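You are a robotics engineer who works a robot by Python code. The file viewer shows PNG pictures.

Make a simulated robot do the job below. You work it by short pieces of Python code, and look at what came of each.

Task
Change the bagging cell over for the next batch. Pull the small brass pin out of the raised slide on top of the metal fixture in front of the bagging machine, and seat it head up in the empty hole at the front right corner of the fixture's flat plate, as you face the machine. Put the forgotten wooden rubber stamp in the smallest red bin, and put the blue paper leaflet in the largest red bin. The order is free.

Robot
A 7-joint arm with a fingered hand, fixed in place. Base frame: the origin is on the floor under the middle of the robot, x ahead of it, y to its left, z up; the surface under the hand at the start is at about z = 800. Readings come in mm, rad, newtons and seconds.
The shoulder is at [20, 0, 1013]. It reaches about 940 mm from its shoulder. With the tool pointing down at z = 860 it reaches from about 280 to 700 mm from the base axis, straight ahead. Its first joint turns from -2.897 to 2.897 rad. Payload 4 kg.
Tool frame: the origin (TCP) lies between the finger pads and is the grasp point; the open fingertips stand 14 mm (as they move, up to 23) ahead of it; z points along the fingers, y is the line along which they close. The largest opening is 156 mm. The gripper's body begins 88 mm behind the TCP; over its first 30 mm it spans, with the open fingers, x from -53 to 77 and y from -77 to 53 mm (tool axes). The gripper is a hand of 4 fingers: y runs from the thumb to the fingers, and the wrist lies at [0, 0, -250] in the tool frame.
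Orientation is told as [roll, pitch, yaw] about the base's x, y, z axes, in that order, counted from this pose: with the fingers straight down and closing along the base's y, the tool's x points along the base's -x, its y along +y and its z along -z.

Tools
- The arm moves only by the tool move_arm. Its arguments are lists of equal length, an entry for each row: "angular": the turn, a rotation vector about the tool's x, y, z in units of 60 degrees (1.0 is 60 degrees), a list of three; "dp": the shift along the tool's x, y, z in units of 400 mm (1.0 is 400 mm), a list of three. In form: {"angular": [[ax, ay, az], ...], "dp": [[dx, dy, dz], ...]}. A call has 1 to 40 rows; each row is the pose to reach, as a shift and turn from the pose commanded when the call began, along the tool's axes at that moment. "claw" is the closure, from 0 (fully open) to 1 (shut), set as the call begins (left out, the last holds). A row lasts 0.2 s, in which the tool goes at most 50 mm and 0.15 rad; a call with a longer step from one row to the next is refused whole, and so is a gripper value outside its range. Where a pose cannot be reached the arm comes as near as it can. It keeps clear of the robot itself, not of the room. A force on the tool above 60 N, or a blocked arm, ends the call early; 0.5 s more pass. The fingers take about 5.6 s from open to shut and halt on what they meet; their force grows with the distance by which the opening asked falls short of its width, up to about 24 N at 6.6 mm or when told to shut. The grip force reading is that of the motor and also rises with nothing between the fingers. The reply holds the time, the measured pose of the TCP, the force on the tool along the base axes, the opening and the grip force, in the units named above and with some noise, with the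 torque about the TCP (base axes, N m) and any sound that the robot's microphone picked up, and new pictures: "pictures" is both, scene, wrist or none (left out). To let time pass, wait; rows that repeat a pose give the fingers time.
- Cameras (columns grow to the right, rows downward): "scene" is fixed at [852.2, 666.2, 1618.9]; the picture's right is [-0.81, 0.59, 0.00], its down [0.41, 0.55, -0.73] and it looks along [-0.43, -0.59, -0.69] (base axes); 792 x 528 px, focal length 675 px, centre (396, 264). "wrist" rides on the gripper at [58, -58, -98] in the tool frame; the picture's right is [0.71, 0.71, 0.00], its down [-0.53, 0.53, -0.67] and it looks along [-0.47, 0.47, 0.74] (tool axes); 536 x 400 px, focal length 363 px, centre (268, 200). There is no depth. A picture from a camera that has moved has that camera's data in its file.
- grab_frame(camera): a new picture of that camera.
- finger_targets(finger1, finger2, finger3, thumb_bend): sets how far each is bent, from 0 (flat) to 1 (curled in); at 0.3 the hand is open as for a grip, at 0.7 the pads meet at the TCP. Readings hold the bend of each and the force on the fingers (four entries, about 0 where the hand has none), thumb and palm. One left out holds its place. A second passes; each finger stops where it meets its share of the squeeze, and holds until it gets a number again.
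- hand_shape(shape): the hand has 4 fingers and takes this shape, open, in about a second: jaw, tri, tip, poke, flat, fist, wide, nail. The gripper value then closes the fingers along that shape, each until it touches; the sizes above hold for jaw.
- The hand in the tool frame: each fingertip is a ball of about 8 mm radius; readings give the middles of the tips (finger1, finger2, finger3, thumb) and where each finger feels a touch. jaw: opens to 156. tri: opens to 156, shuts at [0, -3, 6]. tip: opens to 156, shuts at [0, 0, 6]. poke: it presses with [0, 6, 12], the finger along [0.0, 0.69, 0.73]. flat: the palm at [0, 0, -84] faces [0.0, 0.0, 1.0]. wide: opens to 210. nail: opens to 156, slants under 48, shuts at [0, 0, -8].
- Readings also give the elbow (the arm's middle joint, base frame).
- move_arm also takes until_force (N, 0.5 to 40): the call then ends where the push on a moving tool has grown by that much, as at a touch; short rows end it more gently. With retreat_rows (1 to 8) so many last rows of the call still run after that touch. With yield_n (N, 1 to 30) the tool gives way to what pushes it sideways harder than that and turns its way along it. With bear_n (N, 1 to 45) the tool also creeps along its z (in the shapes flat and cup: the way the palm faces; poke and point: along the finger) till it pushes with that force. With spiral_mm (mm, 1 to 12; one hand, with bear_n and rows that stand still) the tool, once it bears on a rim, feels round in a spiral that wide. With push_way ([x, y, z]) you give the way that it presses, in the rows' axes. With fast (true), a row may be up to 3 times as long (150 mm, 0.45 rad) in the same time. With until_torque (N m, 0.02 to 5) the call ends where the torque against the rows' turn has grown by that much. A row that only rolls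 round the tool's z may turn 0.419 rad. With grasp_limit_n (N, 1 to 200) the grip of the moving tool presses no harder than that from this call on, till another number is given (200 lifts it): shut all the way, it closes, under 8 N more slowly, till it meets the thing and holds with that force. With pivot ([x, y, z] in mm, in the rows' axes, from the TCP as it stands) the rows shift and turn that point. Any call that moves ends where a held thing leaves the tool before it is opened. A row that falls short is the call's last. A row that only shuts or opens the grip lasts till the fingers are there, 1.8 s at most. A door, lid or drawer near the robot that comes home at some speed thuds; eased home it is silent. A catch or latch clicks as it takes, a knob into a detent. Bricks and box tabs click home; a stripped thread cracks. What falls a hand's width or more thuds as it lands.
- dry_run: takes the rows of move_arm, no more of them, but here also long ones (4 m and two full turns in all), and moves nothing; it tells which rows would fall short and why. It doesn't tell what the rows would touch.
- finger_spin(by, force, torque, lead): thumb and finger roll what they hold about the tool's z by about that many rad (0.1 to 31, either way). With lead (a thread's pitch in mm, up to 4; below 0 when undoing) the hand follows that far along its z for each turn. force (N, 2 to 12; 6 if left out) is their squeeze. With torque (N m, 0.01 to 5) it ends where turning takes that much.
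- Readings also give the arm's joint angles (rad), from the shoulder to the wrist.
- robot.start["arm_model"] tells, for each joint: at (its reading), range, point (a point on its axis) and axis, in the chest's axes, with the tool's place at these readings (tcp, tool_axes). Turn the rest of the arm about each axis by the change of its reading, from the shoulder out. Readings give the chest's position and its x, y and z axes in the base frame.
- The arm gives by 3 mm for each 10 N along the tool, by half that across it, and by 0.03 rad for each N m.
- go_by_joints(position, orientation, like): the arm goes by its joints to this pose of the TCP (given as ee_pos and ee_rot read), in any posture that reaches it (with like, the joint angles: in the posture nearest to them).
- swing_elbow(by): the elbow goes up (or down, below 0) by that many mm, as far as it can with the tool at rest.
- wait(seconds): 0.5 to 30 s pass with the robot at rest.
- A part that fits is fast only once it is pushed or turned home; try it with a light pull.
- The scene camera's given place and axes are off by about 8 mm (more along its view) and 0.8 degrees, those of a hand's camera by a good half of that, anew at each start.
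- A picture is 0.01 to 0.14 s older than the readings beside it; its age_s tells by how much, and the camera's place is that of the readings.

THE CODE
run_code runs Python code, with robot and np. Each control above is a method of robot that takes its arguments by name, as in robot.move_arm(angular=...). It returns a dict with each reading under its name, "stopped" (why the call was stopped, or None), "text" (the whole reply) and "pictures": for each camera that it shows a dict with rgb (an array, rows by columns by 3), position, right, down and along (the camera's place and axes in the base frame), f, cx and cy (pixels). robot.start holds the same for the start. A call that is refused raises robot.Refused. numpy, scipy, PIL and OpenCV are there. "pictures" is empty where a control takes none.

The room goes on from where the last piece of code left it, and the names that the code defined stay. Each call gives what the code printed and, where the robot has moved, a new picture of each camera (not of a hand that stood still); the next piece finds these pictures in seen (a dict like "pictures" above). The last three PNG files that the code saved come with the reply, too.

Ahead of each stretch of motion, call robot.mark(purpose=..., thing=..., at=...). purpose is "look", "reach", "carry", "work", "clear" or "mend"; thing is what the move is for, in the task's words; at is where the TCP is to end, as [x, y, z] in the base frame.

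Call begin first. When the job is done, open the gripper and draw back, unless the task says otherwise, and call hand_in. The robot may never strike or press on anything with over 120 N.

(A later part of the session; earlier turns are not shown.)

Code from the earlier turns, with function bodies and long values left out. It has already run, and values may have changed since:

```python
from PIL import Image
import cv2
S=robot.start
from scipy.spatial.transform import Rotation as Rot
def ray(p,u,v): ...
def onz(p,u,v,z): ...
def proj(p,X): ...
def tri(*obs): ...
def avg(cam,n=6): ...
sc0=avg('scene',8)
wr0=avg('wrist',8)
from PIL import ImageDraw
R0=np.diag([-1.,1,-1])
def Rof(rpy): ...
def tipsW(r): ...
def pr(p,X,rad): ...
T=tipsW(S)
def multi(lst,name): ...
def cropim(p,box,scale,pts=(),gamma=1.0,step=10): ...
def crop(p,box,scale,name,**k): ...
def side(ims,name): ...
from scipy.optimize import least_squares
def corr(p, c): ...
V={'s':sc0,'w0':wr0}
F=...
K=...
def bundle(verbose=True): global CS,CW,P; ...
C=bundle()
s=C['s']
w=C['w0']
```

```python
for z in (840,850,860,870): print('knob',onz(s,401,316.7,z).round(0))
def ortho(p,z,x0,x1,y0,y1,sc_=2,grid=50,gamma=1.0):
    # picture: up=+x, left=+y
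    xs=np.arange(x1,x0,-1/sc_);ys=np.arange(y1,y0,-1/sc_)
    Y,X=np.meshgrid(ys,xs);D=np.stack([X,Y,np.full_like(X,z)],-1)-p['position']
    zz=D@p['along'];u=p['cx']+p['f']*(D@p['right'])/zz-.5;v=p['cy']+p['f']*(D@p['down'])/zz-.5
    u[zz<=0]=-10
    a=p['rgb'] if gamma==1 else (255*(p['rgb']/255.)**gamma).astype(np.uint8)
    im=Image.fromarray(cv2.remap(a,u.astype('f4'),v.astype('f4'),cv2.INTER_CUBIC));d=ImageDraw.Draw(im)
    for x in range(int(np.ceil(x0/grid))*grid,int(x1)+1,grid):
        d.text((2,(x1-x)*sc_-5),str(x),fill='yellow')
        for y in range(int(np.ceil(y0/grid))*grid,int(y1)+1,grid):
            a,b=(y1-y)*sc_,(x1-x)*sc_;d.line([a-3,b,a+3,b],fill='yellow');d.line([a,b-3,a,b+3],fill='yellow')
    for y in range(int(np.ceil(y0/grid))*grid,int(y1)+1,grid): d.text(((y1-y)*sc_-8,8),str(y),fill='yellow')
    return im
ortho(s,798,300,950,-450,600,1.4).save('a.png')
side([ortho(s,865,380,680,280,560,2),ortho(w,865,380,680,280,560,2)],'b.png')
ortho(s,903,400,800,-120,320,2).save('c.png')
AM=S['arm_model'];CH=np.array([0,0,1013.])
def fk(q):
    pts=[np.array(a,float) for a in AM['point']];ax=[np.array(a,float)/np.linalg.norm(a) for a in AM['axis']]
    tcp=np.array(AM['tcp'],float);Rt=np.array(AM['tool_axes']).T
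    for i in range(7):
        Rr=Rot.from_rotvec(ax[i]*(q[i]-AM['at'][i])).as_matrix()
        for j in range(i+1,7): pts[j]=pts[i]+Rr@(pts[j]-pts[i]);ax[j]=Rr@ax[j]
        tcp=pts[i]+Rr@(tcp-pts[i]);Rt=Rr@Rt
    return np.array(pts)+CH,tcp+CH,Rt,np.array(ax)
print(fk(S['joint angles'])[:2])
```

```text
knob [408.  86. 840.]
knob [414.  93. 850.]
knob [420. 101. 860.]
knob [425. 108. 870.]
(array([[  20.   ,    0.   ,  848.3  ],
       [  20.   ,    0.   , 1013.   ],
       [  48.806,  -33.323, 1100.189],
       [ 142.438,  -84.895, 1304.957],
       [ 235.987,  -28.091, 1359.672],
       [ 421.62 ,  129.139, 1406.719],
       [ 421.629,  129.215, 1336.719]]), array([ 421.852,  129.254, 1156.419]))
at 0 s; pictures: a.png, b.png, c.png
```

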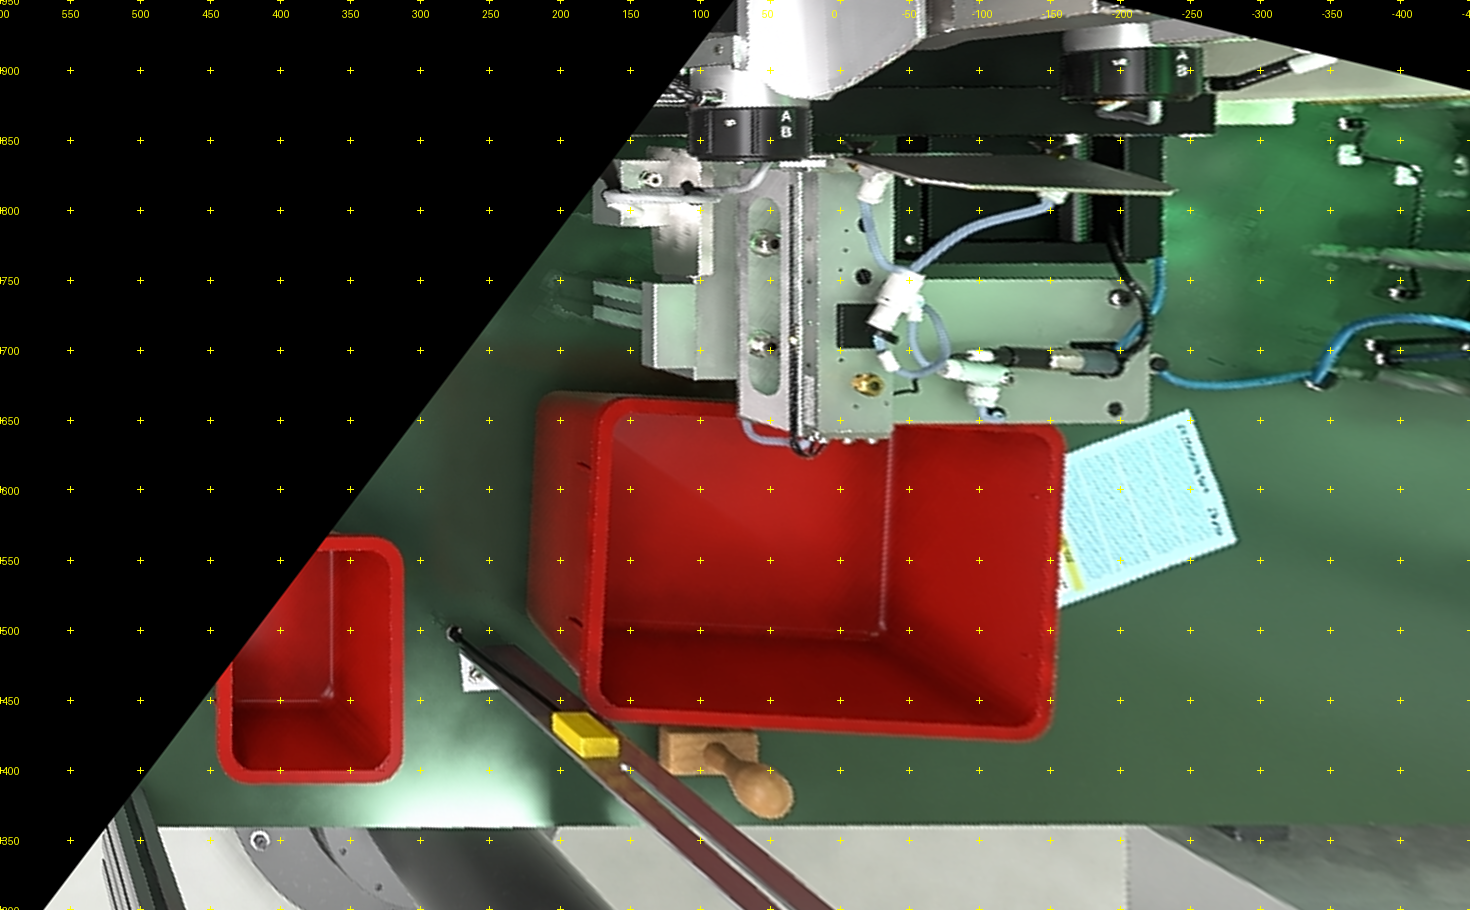

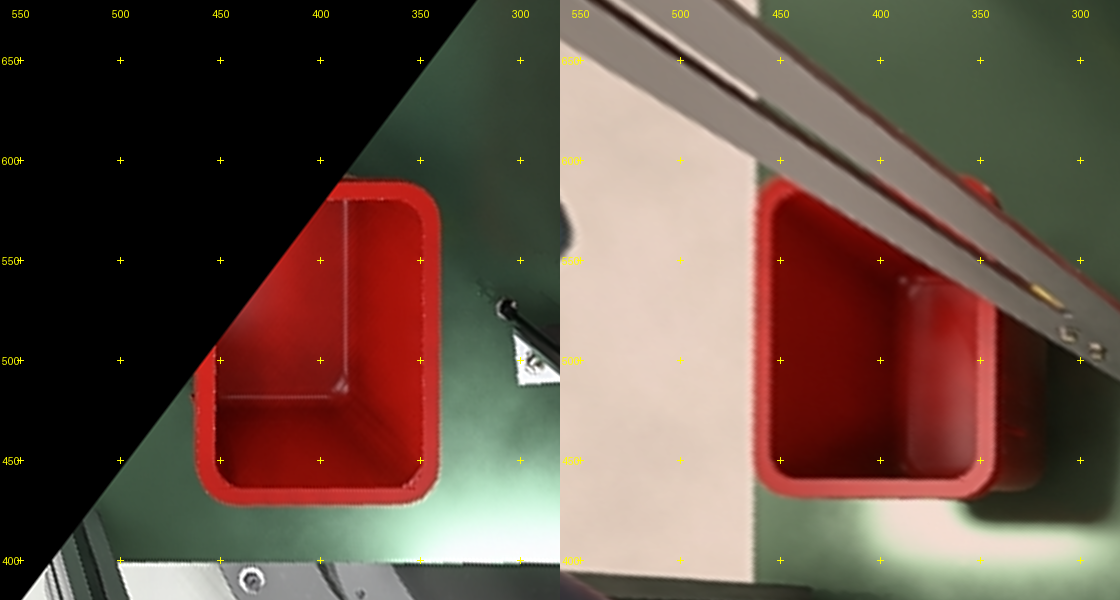

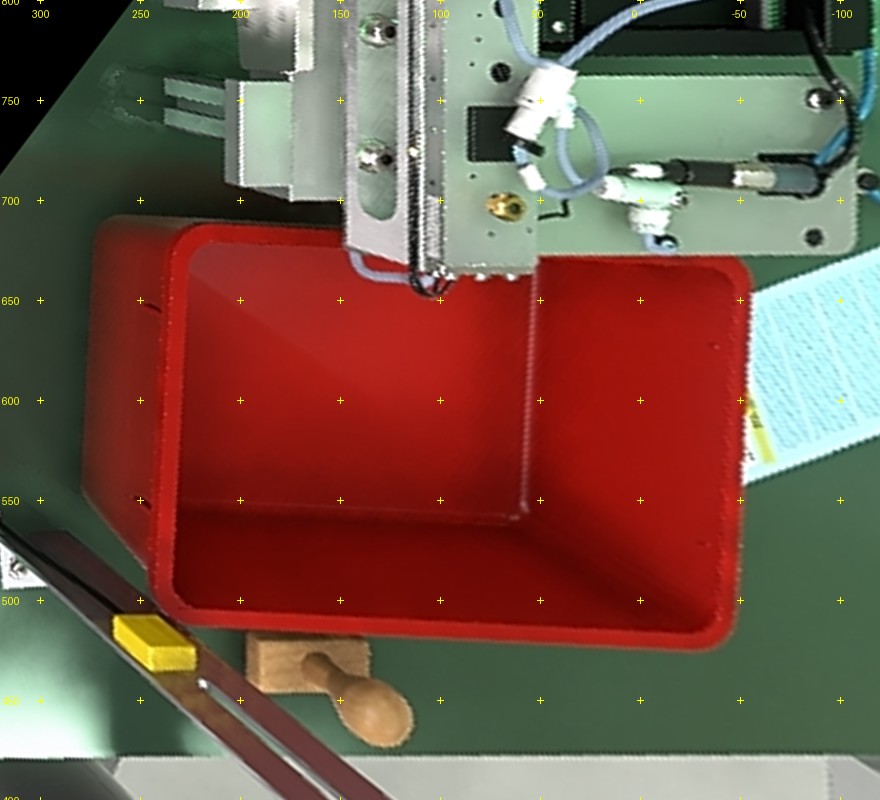

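```python
from scipy.spatial.transform import Slerp
from scipy.interpolate import PchipInterpolator, CubicSpline
CMD=[np.array([421.3,129.4,1156.4]),R0.copy()]
def Rt(yaw=0,tilt=0,az=0):
    # yaw about vertical, then fingers leaned by tilt toward azimuth az (degrees)
    a=np.radians(az)
    return Rot.from_rotvec(np.radians(tilt)*np.array([np.sin(a),-np.cos(a),0])).as_matrix()@Rot.from_euler('z',yaw,degrees=True).as_matrix()@R0
def rows(poses,frm=None):
    p0,Rr=frm or CMD
    dp=[(Rr.T@(np.array(p)-p0)/400).tolist() for p,R in poses]
    an=[(Rot.from_matrix(Rr.T@R).as_rotvec()/np.radians(60)).tolist() for p,R in poses]
    return dict(dp=dp,angular=an)
def path(wps,vmax=40,wmax=0.12,blend=40,frm=None,ease=True,vend=None):
    # polyline with rounded corners, eased in and out
    W=[tuple(frm or CMD)]+[(np.array(p,float),R) for p,R in wps]
    L=[max(np.linalg.norm(b[0]-a[0])/vmax,Rot.from_matrix(a[1].T@b[1]).magnitude()/wmax,1e-3) for a,b in zip(W,W[1:])]
    t=np.r_[0,np.cumsum(L)];Pp=np.array([a[0] for a in W]);sl=Slerp(t,Rot.from_matrix([a[1] for a in W]))
    lin=lambda u:np.array([np.interp(u,t,Pp[:,k]) for k in range(3)])
    def pos(u):
        for i in range(1,len(W)-1):
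            h=min(blend/vmax,L[i-1]/2,L[i]/2)
            if abs(u-t[i])<h:
                a=(u-t[i]+h)/(2*h);return (1-a)**2*lin(t[i]-h)+2*a*(1-a)*Pp[i]+a*a*lin(t[i]+h)
        return lin(u)
    n=int(np.ceil(t[-1]))
    while True:
        k=np.arange(n);v=np.minimum(1,np.minimum((k+1)/2.5,(n-k)/3.0)) if ease else np.ones(n)
        if v.sum()>=t[-1]:break
        n+=1
    us=np.minimum(np.cumsum(v)/v.sum()*t[-1],t[-1])
    return [(pos(u),sl(u).as_matrix()) for u in us]
def dry(wps):
    r=robot.dry_run(**rows(wps));print(r['text']);return r
r=dry([((420,101,858),Rt(45))]);print(r.keys())
dry([((420,101,858),Rt(-45))])
dry([((420,101,858),Rt(45)),((400,101,980),Rt(45)),((340,250,980),Rt(0)),((400,400,980),Rt(-45)),((495,402,980),Rt(-45)),((495,402,860),Rt(-45))])
for tl in (15,20,25,30): dry([((600,100,1120),Rt(0,tl,10)),((717,151,1008),Rt(0,tl,10))])
dry([((570,-190,1100),Rt(0)),((570,-190,805),Rt(0))])
```

```text
every row is in reach
fingertips at the last pose, as now bent (base frame): [[360.0, 41.0, 852.0], [360.0, 162.0, 852.0], [482.0, 162.0, 852.0], [481.0, 41.0, 852.0]]
dict_keys(['stopped', 'text', 'every row is in reach', 'fingertips at the last pose, as now bent (base frame)', 'pictures'])
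every row is in reach
fingertips at the last pose, as now bent (base frame): [[360.0, 162.0, 852.0], [482.0, 162.0, 852.0], [481.0, 41.0, 852.0], [360.0, 41.0, 852.0]]
would fall short: row 4, 5, 6 (row 4: joint 1, 7 at its end (1 is at the shoulder); short by 100.0 mm and 0.471 rad; another posture of the arm reaches the last pose)
fingertips at the last pose, as now bent (base frame): [[435.0, 463.0, 854.0], [557.0, 463.0, 855.0], [557.0, 342.0, 855.0], [435.0, 342.0, 854.0]]
would fall short: row 2 (row 2: joint 1 at its end (1 is at the shoulder); short by 64.0 mm and 0.0 rad; another posture of the arm reaches the last pose)
fingertips at the last pose, as now bent (base frame): [[636.0, 152.0, 981.0], [719.0, 237.0, 1007.0], [802.0, 151.0, 1025.0], [719.0, 65.0, 999.0]]
would fall short: row 2 (row 2: joint 1 at its end (1 is at the shoulder); short by 21.0 mm and 0.0 rad; another posture of the arm reaches the last pose)
fingertips at the last pose, as now bent (base frame): [[639.0, 152.0, 974.0], [719.0, 237.0, 1008.0], [800.0, 150.0, 1032.0], [720.0, 66.0, 998.0]]
every row is in reach
fingertips at the last pose, as now bent (base frame): [[642.0, 153.0, 967.0], [719.0, 237.0, 1010.0], [798.0, 150.0, 1039.0], [721.0, 66.0, 997.0]]
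every row is in reach
fingertips at the last pose, as now bent (base frame): [[646.0, 154.0, 961.0], [719.0, 237.0, 1011.0], [795.0, 150.0, 1046.0], [722.0, 66.0, 996.0]]
every row is in reach
fingertips at the last pose, as now bent (base frame): [[484.0, -190.0, 799.0], [571.0, -104.0, 799.0], [656.0, -190.0, 799.0], [570.0, -276.0, 799.0]]
at 0 s; pictures: scene, wrist
```

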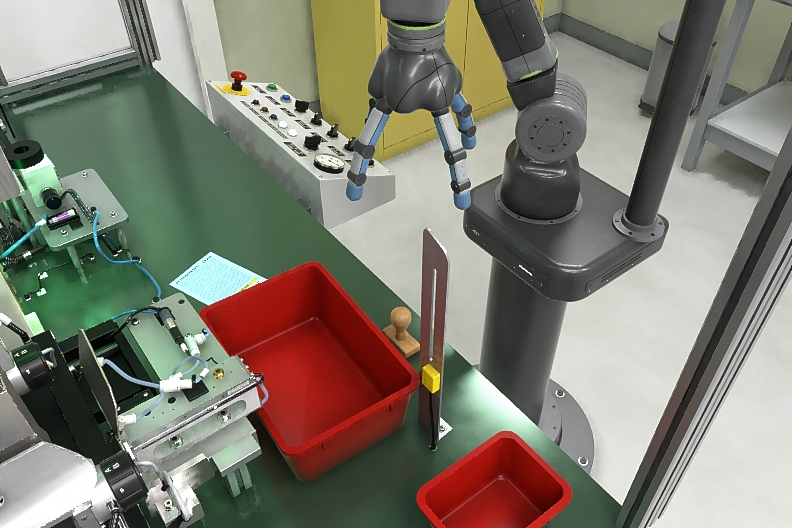

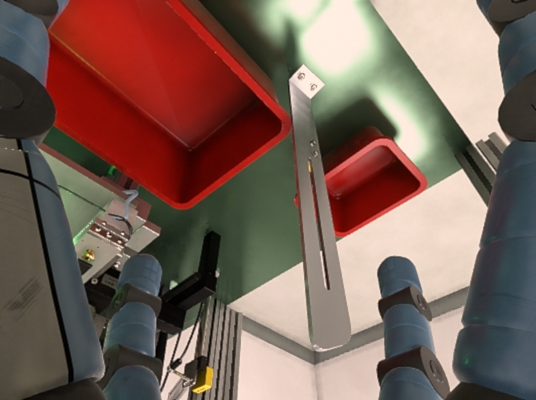

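```python
RG=np.array(AM['range'])
def jac(q):
    pts,tcp,R,ax=fk(q)
    return np.vstack([np.cross(ax,tcp-pts).T/1000,ax.T]),pts,tcp,R
def swivel(pts):
    u=pts[5]-pts[1];u/=np.linalg.norm(u);e=pts[3]-pts[1]
    up=np.array([0,0,1.])-u*u[2];up/=np.linalg.norm(up);lf=np.cross(up,u)
    return np.degrees(np.arctan2(e@lf,e@up))
def ik(p,R,q0,sw=None):
    def res(q):
        pts,tcp,Rq,ax=fk(q)
        r=list((tcp-p)/1.)+list(Rot.from_matrix(Rq@R.T).as_rotvec()*300)
        if sw is not None:r.append((swivel(pts)-sw)*.1)
        return np.r_[r,(q-q0)*.2]
    q0=np.clip(q0,RG[:,0]+1e-3,RG[:,1]-1e-3)
    o=least_squares(res,q0,bounds=(RG[:,0],RG[:,1]),max_nfev=60);return o.x,np.linalg.norm(o.fun[:6])
POST=np.array([[487,y,z] for y in (232,250,269) for z in np.arange(800,1161,10)],float)
def segd(a,b,Q):
    t=np.clip((Q-a)@(b-a)/((b-a)@(b-a)),0,1);return np.min(np.linalg.norm(a+t[:,None]*(b-a)-Q,axis=1))
def rep(q):
    pts,tcp,R,ax=fk(q)
    return f"q {np.round(q,2)} sw {swivel(pts):.0f} elbow {pts[3].round(0)} wrist {pts[5].round(0)} fore-post {min(segd(pts[3],pts[4],POST),segd(pts[4],pts[5],POST)):.0f} hand-post {segd(pts[5],tcp,POST):.0f}"
qS=np.array(S['joint angles']);print(rep(qS))
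qB=qS.copy();qB[0]+=np.pi;qB[1]*=-1;qB[2]+=np.pi
for n,p,R in [('leaf up',(586,-200,1000),Rt(20)),('leaf',(586,-200,815),Rt(20)),('bin',(580,80,900),Rt(0)),('pin',(717,151,1008),Rt(0,25,0)),('hole',(697,-25,965),Rt(0,25,0)),('stamp',(420,101,858),Rt(45)),('sbin',(490,402,860),Rt(0)),('sbin t',(500,402,860),Rt(0,20,0))]:
    for sw in (-40,-25,-10):
        q,e=ik(np.array(p,float),R,qB,sw);print(n,round(e,1),rep(q))
```

```text
q [-2.28 -0.47 -1.49  1.4   2.66 -1.76  2.28] sw -38 elbow [ 142.  -85. 1305.] wrist [ 422.  129. 1407.] fore-post 275 hand-post 122
leaf up 0.0 q [ 0.78  0.84  0.94  0.97  2.5  -1.59  1.17] sw -40 elbow [ 224. -159. 1215.] wrist [ 586. -200. 1250.] fore-post 435 hand-post 443
leaf up 0.0 q [ 0.65  0.75  0.62  0.97  2.73 -1.53  1.07] sw -25 elbow [ 227. -130. 1231.] wrist [ 586. -200. 1250.] fore-post 424 hand-post 443
leaf up 0.0 q [ 0.56  0.71  0.43  0.97  2.86 -1.51  1.01] sw -17 elbow [ 230. -114. 1237.] wrist [ 586. -200. 1250.] fore-post 415 hand-post 443
leaf 0.0 q [ 0.83  1.    0.87  1.26  2.39 -1.21  1.27] sw -40 elbow [ 235. -193. 1168.] wrist [ 586. -200. 1065.] fore-post 437 hand-post 443
leaf 0.0 q [ 0.68  0.9   0.57  1.26  2.65 -1.13  1.15] sw -25 elbow [ 245. -157. 1192.] wrist [ 586. -200. 1065.] fore-post 423 hand-post 443
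leaf 0.0 q [ 0.54  0.84  0.33  1.26  2.86 -1.09  1.04] sw -14 elbow [ 255. -128. 1203.] wrist [ 586. -200. 1065.] fore-post 406 hand-post 443
bin 0.0 q [ 0.47  0.84  1.    1.37  2.44 -1.31  2.12] sw -40 elbow [ 261.  -88. 1216.] wrist [ 580.   80. 1150.] fore-post 178 hand-post 178
bin 0.0 q [ 0.31  0.71  0.69  1.37  2.69 -1.23  1.99] sw -25 elbow [ 249.  -48. 1242.] wrist [ 580.   80. 1150.] fore-post 177 hand-post 178
bin 0.0 q [ 0.15  0.64  0.44  1.37  2.86 -1.19  1.88] sw -15 elbow [ 243.  -18. 1253.] wrist [ 580.   80. 1150.] fore-post 173 hand-post 178
pin 0.0 q [ 0.16  0.87  0.91  0.94  2.26 -1.2   2.14] sw -40 elbow [ 285.  -13. 1205.] wrist [ 611.  151. 1235.] fore-post 152 hand-post 166
pin 0.0 q [ 0.04  0.79  0.6   0.94  2.53 -1.12  2.05] sw -25 elbow [ 273.   11. 1221.] wrist [ 611.  151. 1235.] fore-post 149 hand-post 166
pin 0.0 q [-0.12  0.74  0.25  0.94  2.82 -1.07  1.94] sw -10 elbow [ 262.   40. 1230.] wrist [ 611.  151. 1235.] fore-post 143 hand-post 166
hole 0.0 q [ 0.63  0.81  1.01  1.28  2.3  -1.    1.97] sw -40 elbow [ 240. -122. 1223.] wrist [ 591.  -25. 1192.] fore-post 279 hand-post 279
hole 0.0 q [ 0.48  0.69  0.69  1.28  2.6  -0.9   1.83] sw -25 elbow [ 234.  -84. 1247.] wrist [ 591.  -25. 1192.] fore-post 276 hand-post 279
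hole 0.0 q [ 0.29  0.62  0.38  1.28  2.86 -0.86  1.69] sw -13 elbow [ 232.  -49. 1258.] wrist [ 591.  -25. 1192.] fore-post 271 hand-post 279
stamp 0.0 q [ 0.86  0.7   1.36  2.05  2.35 -1.08  1.67] sw -40 elbow [ 188. -139. 1258.] wrist [ 420.  101. 1108.] fore-post 147 hand-post 147
stamp 0.0 q [ 0.73  0.48  1.13  2.05  2.61 -0.95  1.47] sw -25 elbow [ 165.  -83. 1295.] wrist [ 420.  101. 1108.] fore-post 147 hand-post 147
stamp 0.0 q [ 0.42  0.32  0.75  2.05  2.86 -0.88  1.26] sw -13 elbow [ 147.  -29. 1314.] wrist [ 420.  101. 1108.] fore-post 147 hand-post 147
sbin 0.0 q [-0.27  0.99  0.86  1.11  2.43 -1.33  2.62] sw -40 elbow [ 288.  103. 1171.] wrist [ 490.  402. 1110.] fore-post 64 hand-post 133
sbin 0.0 q [-0.4   0.9   0.57  1.11  2.68 -1.25  2.5 ] sw -25 elbow [ 264.  125. 1192.] wrist [ 490.  402. 1110.] fore-post 77 hand-post 133
sbin 0.0 q [-0.51  0.85  0.35  1.11  2.86 -1.22  2.42] sw -15 elbow [ 247.  143. 1201.] wrist [ 490.  402. 1110.] fore-post 86 hand-post 133
sbin t 0.0 q [-0.19  0.89  0.96  1.44  2.02 -1.11  2.96] sw -40 elbow [ 277.   80. 1201.] wrist [ 415.  402. 1095.] fore-post 112 hand-post 133
sbin t 0.0 q [-0.36  0.76  0.65  1.44  2.28 -0.98  2.86] sw -25 elbow [ 243.  107. 1228.] wrist [ 415.  402. 1095.] fore-post 125 hand-post 133
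sbin t 0.0 q [-0.6   0.68  0.28  1.44  2.57 -0.87  2.7 ] sw -10 elbow [ 206.  140. 1244.] wrist [ 415.  402. 1095.] fore-post 138 hand-post 133
at 0 s; pictures: none, as the robot has not moved
```

```python
for tgt in [(586,-200,1020),(560,-190,1060),(520,-170,1100)]:
  for sw in (-30,):
    qL,e=ik(np.array(tgt,float),Rt(20),qB,sw);print(tgt,rep(qL))
    for a in np.linspace(0,1,11):
        q=qS+(qL-qS)*a;pts,tcp,R,ax=fk(q)
        print('  ',round(a,1),tcp.round(0),R[:,2].round(2),'post',round(segd(pts[5],tcp,POST)),'off',round(segd(CMD[0],np.array(tgt,float),tcp[None])))
```

```text
(586, -200, 1020) q [ 0.68  0.77  0.72  0.91  2.66 -1.6   1.09] sw -30 elbow [ 228. -136. 1227.] wrist [ 586. -200. 1270.] fore-post 429 hand-post 443
   0.0 [ 422.  129. 1156.] [ 0.  0. -1.] post 122 off 0
   0.1 [ 419.  103. 1222.] [ 0.18 -0.03 -0.98] post 159 off 71
   0.2 [ 414.   94. 1267.] [ 0.32 -0.11 -0.94] post 189 off 116
   0.3 [ 420.   98. 1286.] [ 0.38 -0.22 -0.9 ] post 196 off 134
   0.4 [ 442.  102. 1281.] [ 0.38 -0.33 -0.86] post 183 off 129
   0.5 [ 478.   95. 1252.] [ 0.33 -0.41 -0.85] post 165 off 115
   0.6 [ 520.   69. 1207.] [ 0.25 -0.44 -0.86] post 168 off 102
   0.7 [ 558.   23. 1153.] [ 0.14 -0.42 -0.9 ] post 195 off 91
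   0.8 [ 583.  -40. 1099.] [ 0.04 -0.33 -0.94] post 253 off 73
   0.9 [ 593. -115. 1052.] [-0.01 -0.18 -0.98] post 340 off 44
   1.0 [ 586. -200. 1020.] [ 0. -0. -1.] post 443 off 0
(560, -190, 1060) q [ 0.74  0.68  0.79  0.97  2.68 -1.64  1.11] sw -30 elbow [ 203. -132. 1250.] wrist [ 560. -190. 1310.] fore-post 435 hand-post 428
   0.0 [ 422.  129. 1156.] [ 0.  0. -1.] post 122 off 0
   0.1 [ 417.  101. 1220.] [ 0.17 -0.02 -0.98] post 160 off 70
   0.2 [ 411.   89. 1263.] [ 0.3  -0.1  -0.95] post 192 off 115
   0.3 [ 414.   90. 1283.] [ 0.36 -0.21 -0.91] post 202 off 133
   0.4 [ 432.   92. 1279.] [ 0.36 -0.31 -0.88] post 192 off 129
   0.5 [ 463.   85. 1255.] [ 0.31 -0.39 -0.87] post 177 off 112
   0.6 [ 500.   60. 1215.] [ 0.22 -0.42 -0.88] post 179 off 94
   0.7 [ 534.   18. 1168.] [ 0.12 -0.4  -0.91] post 203 off 78
   0.8 [ 558.  -41. 1122.] [ 0.03 -0.31 -0.95] post 256 off 61
   0.9 [ 567. -111. 1083.] [-0.02 -0.17 -0.98] post 335 off 38
   1.0 [ 560. -190. 1060.] [ 0. -0. -1.] post 428 off 0
(520, -170, 1100) q [ 0.88  0.55  0.94  1.11  2.7  -1.68  1.15] sw -30 elbow [ 163. -128. 1279.] wrist [ 520. -170. 1350.] fore-post 438 hand-post 403
   0.0 [ 422.  129. 1156.] [ 0.  0. -1.] post 122 off 0
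   0.1 [ 415.   99. 1217.] [ 0.16 -0.02 -0.99] post 162 off 66
   0.2 [ 405.   84. 1257.] [ 0.28 -0.09 -0.96] post 195 off 110
   0.3 [ 405.   82. 1276.] [ 0.33 -0.19 -0.92] post 207 off 129
   0.4 [ 418.   82. 1273.] [ 0.33 -0.29 -0.9 ] post 200 off 124
   0.5 [ 443.   73. 1251.] [ 0.28 -0.37 -0.89] post 188 off 104
   0.6 [ 474.   50. 1216.] [ 0.19 -0.4  -0.9 ] post 189 off 79
   0.7 [ 502.   12. 1176.] [ 0.1  -0.37 -0.92] post 210 off 59
   0.8 [ 521.  -40. 1138.] [ 0.01 -0.29 -0.96] post 256 off 44
   0.9 [ 527. -101. 1111.] [-0.03 -0.16 -0.99] post 324 off 29
   1.0 [ 520. -170. 1100.] [ 0. -0. -1.] post 403 off 0
at 0 s; pictures: none, as the robot has not moved
```

```python
def show(r,keys=('t','stopped','ee_pos','ee_rot','wrist_force','moment','grip_width','gripper_force','bend','finger forces','fingertips')):
    print(r['text'])
    if 'joint angles' in r: print(rep(np.array(r['joint angles'])))
def rpy(R): return Rot.from_matrix(R@R0.T).as_euler('xyz').tolist()
tgt=np.array([568,-200,1025.]);qL,e=ik(tgt,Rt(20),qB,-28)
robot.mark(purpose='reach',thing='blue paper leaflet',at=[586,-200,820])
r=robot.go_by_joints(position=tgt.tolist(),orientation=rpy(Rt(20)),like=qL.tolist());show(r)
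CMD=[tgt,Rt(20)]
V['w1']=avg('wrist',5);V['s1']=avg('scene',4);r1=r
crop(V['w1'],(0,0,536,400),2.6,'a.png')
```

```text
t: 3.2
ee_pos: [419.1, 91.2, 1210.8]
ee_rot: [-0.052, -0.192, 0.012]
wrist_force: [-0.4, -0.3, -0.4]
moment: [0.03, 0.01, 0.01]
grip_width: 156.1
gripper_force: 0.0
shape: jaw
bend: [0.3, 0.3, 0.3, 0.3]
finger forces: [0.0, 0.1, 0.1, 0.0, 0.0, 0.0]
fingertips: [[85.8, 0.1, 5.8], [-0.2, 86.3, 6.5], [-85.5, 0.2, 5.8], [-0.6, -85.9, 5.8]]
joint angles: [-1.892, -0.333, -1.22, 1.403, 2.665, -1.709, 2.135]
elbow: [80.7, -81.1, 1322.7]
the wrist leant on something, up to 57 N
chest position: [0.6, 1.0, 1012.8]
chest axes: [[1.0, 0.0, 0.0], [0.0, 1.0, 0.0], [0.0, 0.0, 1.0]]
hardest press of base, trunk or arm so far: 54 N
stops so far: 1
stopped: the arm was blocked (hand on something outside); the commanded pose is now the measured one
q [-1.89 -0.33 -1.22  1.4   2.66 -1.71  2.13] sw -29 elbow [  83.  -78. 1325.] wrist [ 371.  105. 1457.] fore-post 343 hand-post 164
at 3 s; hardest press of base, trunk or arm so far: 54 N; pictures: scene, wrist, a.png
```

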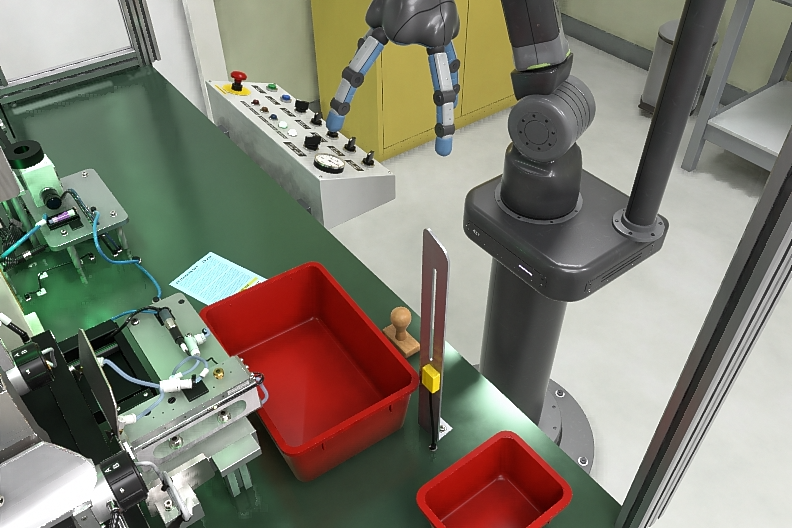

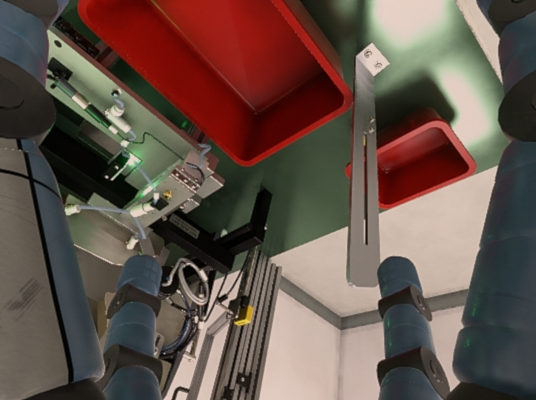

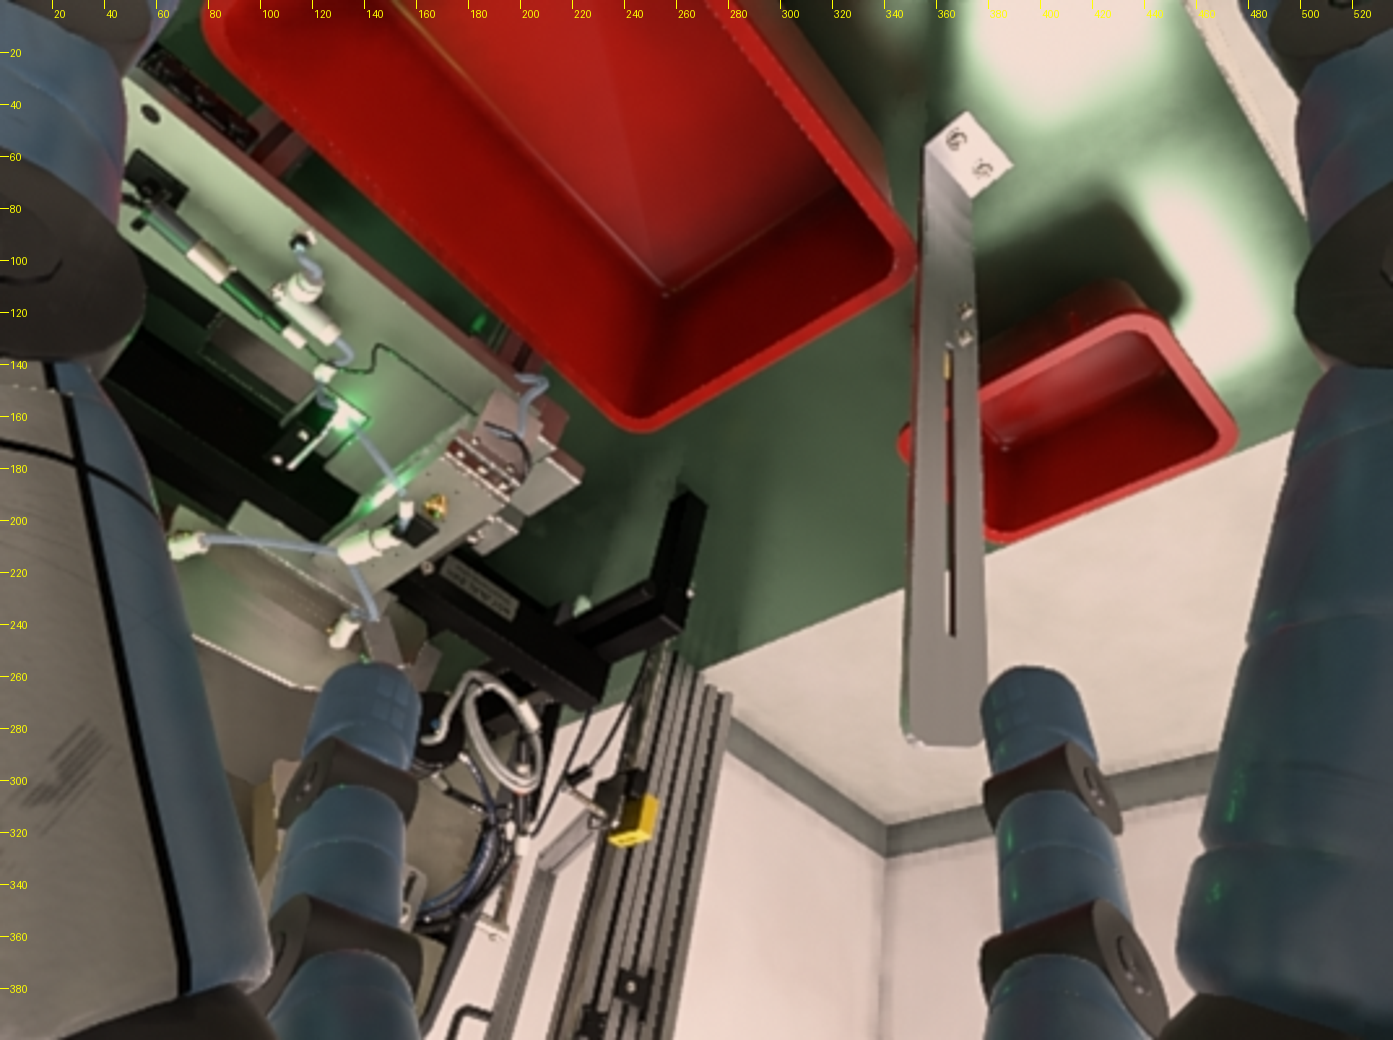

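```python
CMD=[np.array(r['ee_pos']),Rof(r['ee_rot'])];qN=np.array(r['joint angles'])
def flip(q):
    q=q.copy();q[0]+=np.pi;q[1]*=-1;q[2]+=np.pi;return q
def jpath(qa,qb,pa,pb,verbose=False):
    o=[]
    for a in np.linspace(0,1,21):
        pts,tcp,R,ax=fk(qa+(qb-qa)*a)
        o.append([pts[3:6,2].max(),pts[5,2],segd(pts[5],tcp,POST),tcp[2],segd(np.array(pa,float),np.array(pb,float),tcp[None]),tcp[0]])
        if verbose:print(round(a,2),tcp.round(0),R[:,2].round(2),pts[4].round(0),pts[5].round(0))
    o=np.array(o);return f'maxz {o[:,0].max():.0f} wristz {o[:,1].max():.0f} post {o[:,2].min():.0f} minz {o[:,3].min():.0f} off {o[:,4].max():.0f} x {o[:,5].min():.0f}-{o[:,5].max():.0f}'
for A,B in [((420,20,1080),(480,-170,1000)),((420,0,1050),(500,-190,980)),((420,-20,1050),(450,-150,1000)),((430,-20,1030),(540,-200,950)),((410,-40,1040),(520,-200,960))]:
    qa,_=ik(np.array(A,float),Rt(10),qN,-33);qb,_=ik(np.array(B,float),Rt(20),qB,-30)
    print(A,B,qa.round(2),qb.round(2),jpath(qa,qb,A,B))
```

```text
(420, 20, 1080) (480, -170, 1000) [-1.78 -0.45 -1.37  1.71  2.7  -1.54  1.85] [ 1.19  0.52  1.14  1.55  2.66 -1.38  1.21] maxz 1395 wristz 1395 post 222 minz 994 off 85 x 418-482
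(420, 0, 1050) (500, -190, 980) [-1.73 -0.47 -1.39  1.78  2.68 -1.46  1.81] [ 1.09  0.58  1.01  1.48  2.65 -1.36  1.18] maxz 1378 wristz 1378 post 233 minz 977 off 103 x 420-501
(420, -20, 1050) (450, -150, 1000) [-1.69 -0.47 -1.39  1.78  2.68 -1.46  1.76] [ 1.37  0.48  1.32  1.69  2.67 -1.35  1.26] maxz 1373 wristz 1369 post 234 minz 983 off 87 x 414-451
(430, -20, 1030) (540, -200, 950) [-1.76 -0.48 -1.48  1.79  2.66 -1.42  1.77] [ 0.91  0.68  0.85  1.34  2.63 -1.34  1.16] maxz 1379 wristz 1379 post 233 minz 950 off 130 x 430-540
(410, -40, 1040) (520, -200, 960) [-1.58 -0.47 -1.35  1.83  2.68 -1.44  1.72] [ 1.    0.63  0.92  1.41  2.64 -1.34  1.16] maxz 1374 wristz 1368 post 247 minz 960 off 106 x 410-520
at 3 s; hardest press of base, trunk or arm so far: 54 N; pictures: none, as the robot has not moved
```

```python
LOG=[]
def run(poses,quiet=False,**k):
    global CMD,last
    r=robot.move_arm(**rows(poses),**k);last=r;LOG.append({a:b for a,b in r.items() if a!='pictures'})
    if r['stopped'] or any(x in k for x in('bear_n','yield_n')) or np.linalg.norm(np.array(r['ee_pos'])-poses[-1][0])>6:
        CMD=[np.array(r['ee_pos']),Rof(r['ee_rot'])];print('** CMD resynced')
    else: CMD=[np.array(poses[-1][0],float),poses[-1][1]]
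    if not quiet:show(r)
    return r
A=np.array([420,-15,1045.])
robot.mark(purpose='mend',thing='blue paper leaflet',at=A.tolist())
r=run(path([(A,Rt(10))],vmax=35))
qa=np.array(r['joint angles']);B=np.array([545,-205,975.]);qb,_=ik(B,Rt(20),qB,-30)
print(jpath(qa,qb,A,B,True))
```

```text
t: 5.4
ee_pos: [420.5, -13.6, 1046.2]
ee_rot: [0.002, 0.0, 0.176]
wrist_force: [0.8, 0.3, 0.4]
moment: [0.01, -0.01, -0.01]
grip_width: 156.1
gripper_force: 0.1
shape: jaw
bend: [0.3, 0.3, 0.3, 0.3]
finger forces: [0.0, 0.0, 0.1, 0.0, 0.0, 0.0]
fingertips: [[85.8, 0.1, 5.8], [-0.2, 86.3, 6.5], [-85.5, 0.2, 5.8], [-0.6, -85.9, 5.8]]
joint angles: [-1.787, -0.684, -1.314, 1.791, 2.485, -1.559, 1.948]
elbow: [102.9, -188.2, 1269.5]
joints allow a turn about the tool's z of: [1.396, -5.236]
chest position: [0.6, 1.0, 1012.8]
chest axes: [[1.0, 0.0, 0.0], [0.0, 1.0, 0.0], [0.0, 0.0, 1.0]]
hardest press of base, trunk or arm so far: 54 N
stops so far: 1
q [-1.79 -0.68 -1.31  1.79  2.48 -1.56  1.95] sw -48 elbow [  98. -186. 1271.] wrist [ 420.  -14. 1296.] fore-post 289 hand-post 255
0.0 [ 420.  -14. 1046.] [-0.  0. -1.] [ 209. -144. 1299.] [ 420.  -14. 1296.]
0.05 [ 422.  -30. 1085.] [ 0.09 -0.04 -0.99] [ 180. -137. 1323.] [ 399.  -21. 1334.]
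0.1 [ 421.  -42. 1121.] [ 0.17 -0.09 -0.98] [ 155. -124. 1343.] [ 378.  -19. 1366.]
0.15 [ 420.  -49. 1151.] [ 0.23 -0.15 -0.96] [ 135. -106. 1360.] [ 361.  -11. 1391.]
0.2 [ 419.  -51. 1176.] [ 0.28 -0.22 -0.94] [ 120.  -84. 1373.] [ 349.    3. 1410.]
0.25 [ 420.  -50. 1194.] [ 0.3  -0.28 -0.91] [ 113.  -60. 1383.] [ 344.   21. 1422.]
0.3 [ 424.  -47. 1206.] [ 0.31 -0.34 -0.88] [ 112.  -36. 1389.] [ 345.   39. 1427.]
0.35 [ 431.  -43. 1210.] [ 0.31 -0.4  -0.86] [ 118.  -13. 1391.] [ 353.   56. 1426.]
0.4 [ 442.  -41. 1208.] [ 0.3  -0.44 -0.85] [ 130.    7. 1391.] [ 368.   71. 1420.]
0.45 [ 455.  -40. 1200.] [ 0.27 -0.48 -0.83] [ 147.   22. 1387.] [ 387.   80. 1409.]
0.5 [ 469.  -41. 1186.] [ 0.24 -0.5  -0.83] [ 168.   32. 1382.] [ 410.   84. 1394.]
0.55 [ 484.  -47. 1167.] [ 0.2  -0.51 -0.83] [ 191.   36. 1374.] [ 435.   82. 1376.]
0.6 [ 499.  -55. 1144.] [ 0.16 -0.51 -0.84] [ 216.   33. 1364.] [ 460.   73. 1355.]
0.65 [ 512.  -67. 1119.] [ 0.11 -0.5  -0.86] [ 240.   24. 1353.] [ 484.   57. 1334.]
0.7 [ 523.  -81. 1092.] [ 0.07 -0.46 -0.88] [ 262.    8. 1341.] [ 507.   35. 1313.]
0.75 [ 532.  -98. 1065.] [ 0.03 -0.42 -0.91] [ 281.  -14. 1328.] [ 526.    6. 1293.]
0.8 [ 539. -116. 1040.] [-0.01 -0.36 -0.93] [ 297.  -41. 1315.] [ 541.  -27. 1274.]
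0.85 [ 543. -136. 1017.] [-0.03 -0.28 -0.96] [ 307.  -72. 1302.] [ 551.  -66. 1257.]
0.9 [ 546. -157.  998.] [-0.04 -0.19 -0.98] [ 312. -107. 1289.] [ 555. -109. 1244.]
0.95 [ 546. -180.  984.] [-0.03 -0.1  -0.99] [ 310. -145. 1277.] [ 554. -155. 1233.]
1.0 [ 545. -205.  975.] [-0. -0. -1.] [ 301. -184. 1265.] [ 545. -205. 1225.]
maxz 1427 wristz 1427 post 238 minz 975 off 168 x 419-546
at 5 s; hardest press of base, trunk or arm so far: 54 N; pictures: scene, wrist
```

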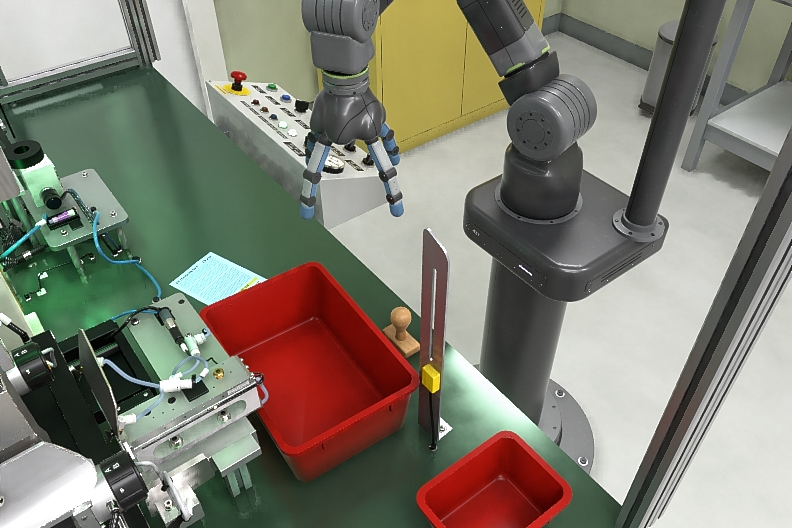

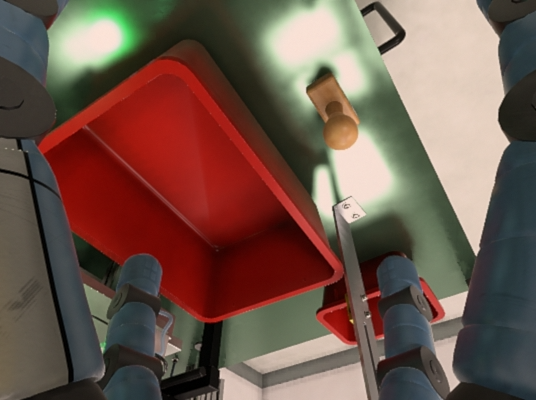

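```python
V['w2']=avg('wrist',5);V['s2']=avg('scene',4);r2=r
for B in [(545,-205,975),(545,-205,920),(500,-190,930),(480,-190,950),(520,-200,900),(450,-170,960)]:
    for sw in (-20,-30):
        qb,_=ik(np.array(B,float),Rt(20),qB,sw);print(B,sw,qb.round(2),jpath(qa,qb,A,B))
qa2,_=ik(A,Rt(10),qa,-22);B=np.array([560,-205,975.]);qb,_=ik(B,Rt(20),qB,-25);print(rep(qa2),jpath(qa2,qb,A,B))
w2=corr(V['w2'],CW);w1=corr(V['w1'],CW);T2=tipsW(r2)
side([cropim(w2,(295,60,375,230),6,[pr(w2,(420.5,101.5,860),16.3),proj(w2,P['foot'])]),cropim(V['s2'],(290,130,420,230),7,[pr(s,t,8) for t in T2])],'a.png')
crop(w1,(40,20,230,230),5.5,'b.png',pts=[proj(w1,P[n]) for n in P])
print('hole',tri((s,181.4,301.6),(w1,58,43.8)))
```

```text
(545, -205, 975) -20 [ 0.75  0.61  0.6   1.26  2.81 -1.37  1.05] maxz 1428 wristz 1428 post 255 minz 975 off 164 x 420-545
(545, -205, 975) -30 [ 0.89  0.68  0.84  1.26  2.65 -1.41  1.14] maxz 1427 wristz 1427 post 238 minz 975 off 168 x 419-546
(545, -205, 920) -20 [ 0.76  0.65  0.58  1.35  2.78 -1.25  1.07] maxz 1413 wristz 1413 post 252 minz 920 off 151 x 420-545
(545, -205, 920) -30 [ 0.9   0.72  0.82  1.35  2.61 -1.29  1.16] maxz 1414 wristz 1414 post 227 minz 920 off 155 x 420-546
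(500, -190, 930) -20 [ 0.92  0.52  0.72  1.56  2.78 -1.19  1.1 ] maxz 1402 wristz 1402 post 255 minz 930 off 137 x 416-500
(500, -190, 930) -30 [ 1.07  0.62  0.97  1.56  2.61 -1.24  1.21] maxz 1402 wristz 1402 post 231 minz 930 off 140 x 415-500
(480, -190, 950) -20 [ 1.02  0.46  0.81  1.61  2.79 -1.22  1.08] maxz 1402 wristz 1402 post 255 minz 950 off 137 x 410-481
(480, -190, 950) -30 [ 1.18  0.57  1.06  1.61  2.63 -1.27  1.2 ] maxz 1401 wristz 1401 post 237 minz 950 off 140 x 410-481
(520, -200, 900) -20 [ 0.83  0.6   0.63  1.5   2.77 -1.16  1.09] maxz 1401 wristz 1401 post 252 minz 900 off 138 x 420-521
(520, -200, 900) -30 [ 0.98  0.69  0.87  1.5   2.6  -1.21  1.2 ] maxz 1401 wristz 1401 post 225 minz 900 off 142 x 420-520
(450, -170, 960) -20 [ 1.2   0.39  1.    1.74  2.8  -1.21  1.12] maxz 1398 wristz 1398 post 255 minz 960 off 133 x 402-452
(450, -170, 960) -30 [ 1.34  0.51  1.23  1.74  2.64 -1.26  1.24] maxz 1397 wristz 1397 post 233 minz 955 off 134 x 402-453
q [-1.64 -0.31 -1.45  1.79  2.82 -1.4   1.65] sw -22 elbow [  64.  -94. 1324.] wrist [ 420.  -15. 1295.] fore-post 290 hand-post 256 maxz 1373 wristz 1366 post 239 minz 975 off 101 x 420-560
hole (array([689.081, -47.895, 939.238]), [1.2, 1.2])
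at 5 s; hardest press of base, trunk or arm so far: 54 N; pictures: a.png, b.png
```

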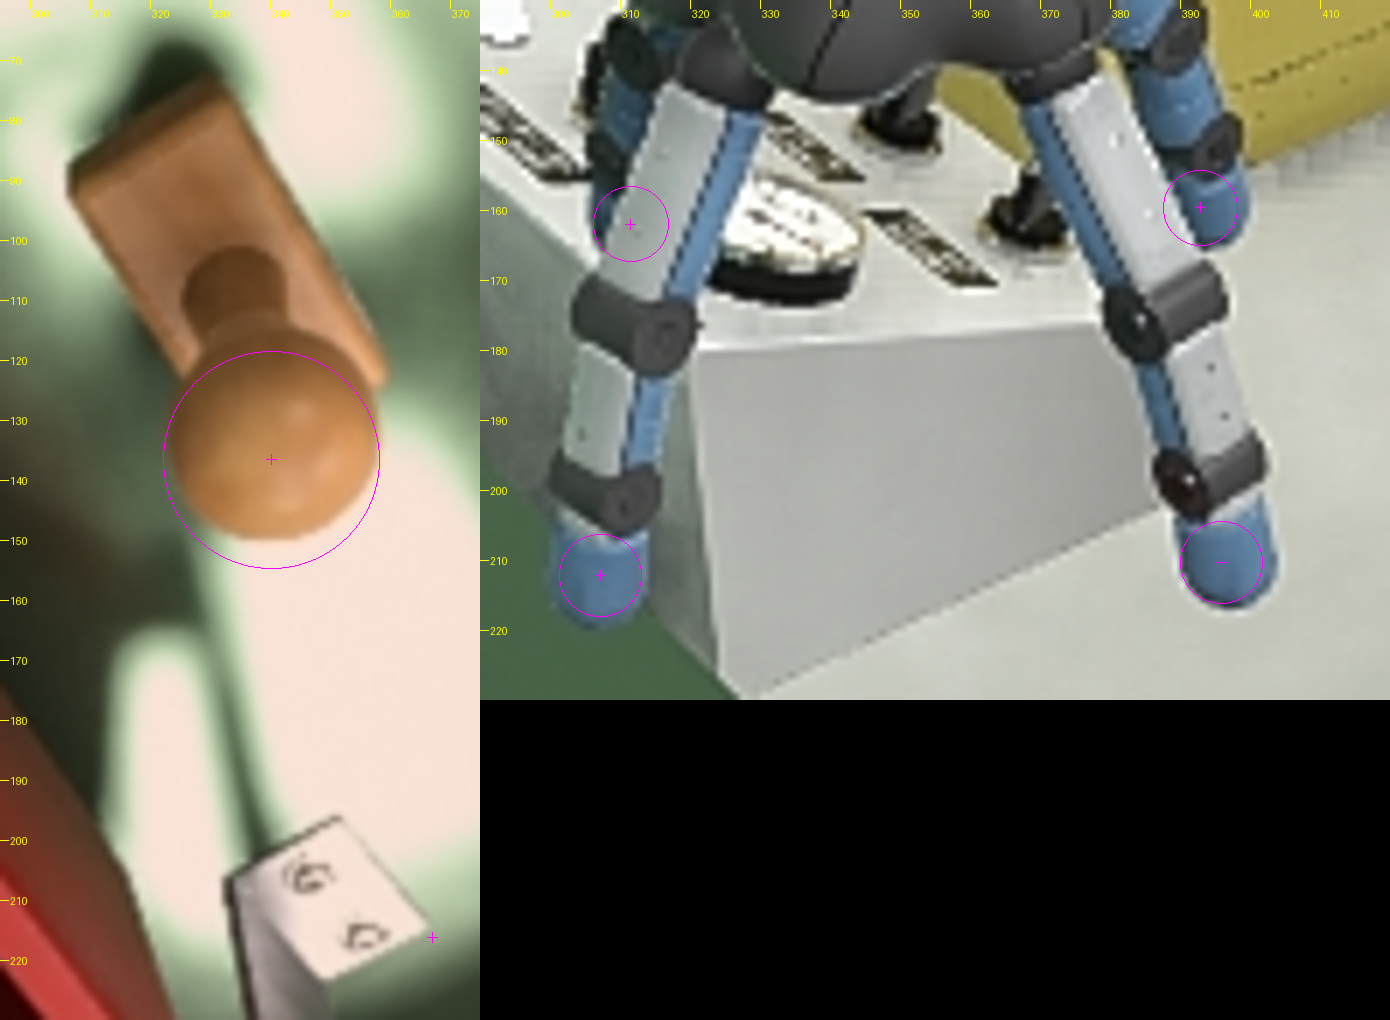

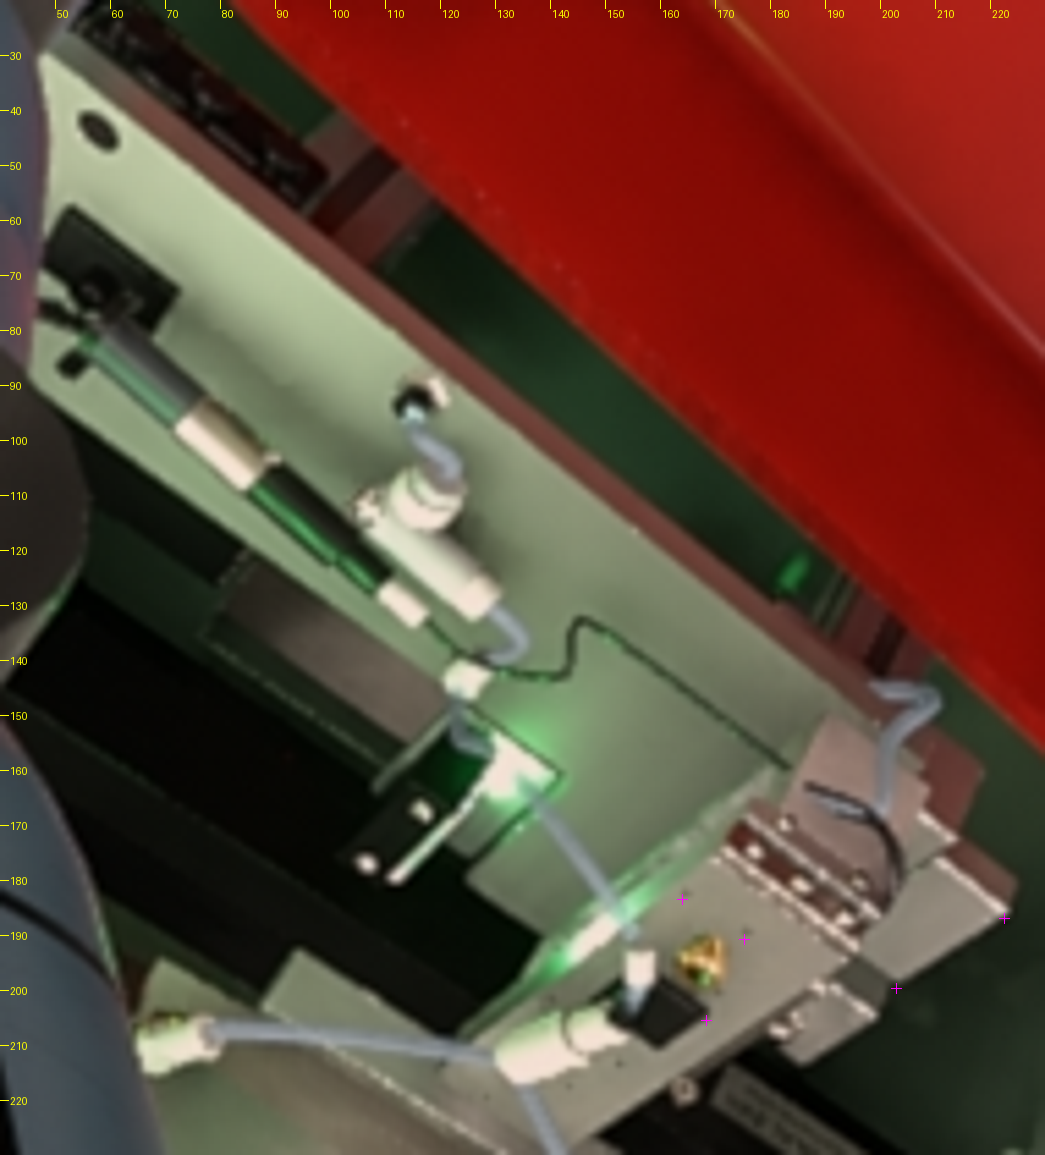

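```python
robot.mark(purpose='reach',thing='blue paper leaflet',at=[586,-200,820])
r=robot.swing_elbow(by=50);qa=np.array(r['joint angles']);print(r['stopped'],rep(qa))
B=np.array([570,-205,970.]);qb,_=ik(B,Rt(20),qB,-28);txt=jpath(qa,qb,A,B);print(txt)
if not r['stopped'] and int(txt.split()[1])<1390:
    r=robot.go_by_joints(position=B.tolist(),orientation=rpy(Rt(20)),like=qb.tolist());show(r)
    CMD=[B,Rt(20)] if not r['stopped'] else [np.array(r['ee_pos']),Rof(r['ee_rot'])]
    V['w3']=avg('wrist',5);V['s3']=avg('scene',4);r3=r
    crop(V['w3'],(0,0,536,400),2.6,'a.png')
```

```text
None q [-1.67 -0.38 -1.43  1.79  2.76 -1.42  1.71] sw -27 elbow [  68. -112. 1317.] wrist [ 420.  -13. 1296.] fore-post 288 hand-post 254
maxz 1381 wristz 1381 post 229 minz 970 off 118 x 420-570
t: 12.6
ee_pos: [569.7, -204.6, 969.8]
ee_rot: [-0.001, 0.0, 0.345]
wrist_force: [0.3, 0.1, -0.6]
moment: [-0.02, 0.01, -0.04]
grip_width: 156.1
gripper_force: 0.0
shape: jaw
bend: [0.3, 0.3, 0.3, 0.3]
finger forces: [0.1, 0.0, 0.0, 0.1, 0.0, 0.0]
fingertips: [[85.8, 0.1, 5.8], [-0.2, 86.3, 6.5], [-85.5, 0.2, 5.8], [-0.6, -85.9, 5.8]]
joint angles: [0.764, 0.731, 0.724, 1.131, 2.677, -1.435, 1.112]
elbow: [211.0, -148.2, 1237.5]
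chest position: [0.6, 1.0, 1012.8]
chest axes: [[1.0, 0.0, 0.0], [0.0, 1.0, 0.0], [0.0, 0.0, 1.0]]
hardest press of base, trunk or arm so far: 54 N
stops so far: 1
q [ 0.76  0.73  0.72  1.13  2.68 -1.44  1.11] sw -28 elbow [ 209. -147. 1237.] wrist [ 570. -205. 1220.] fore-post 432 hand-post 445
at 13 s; hardest press of base, trunk or arm so far: 54 N; pictures: scene, wrist, a.png
```

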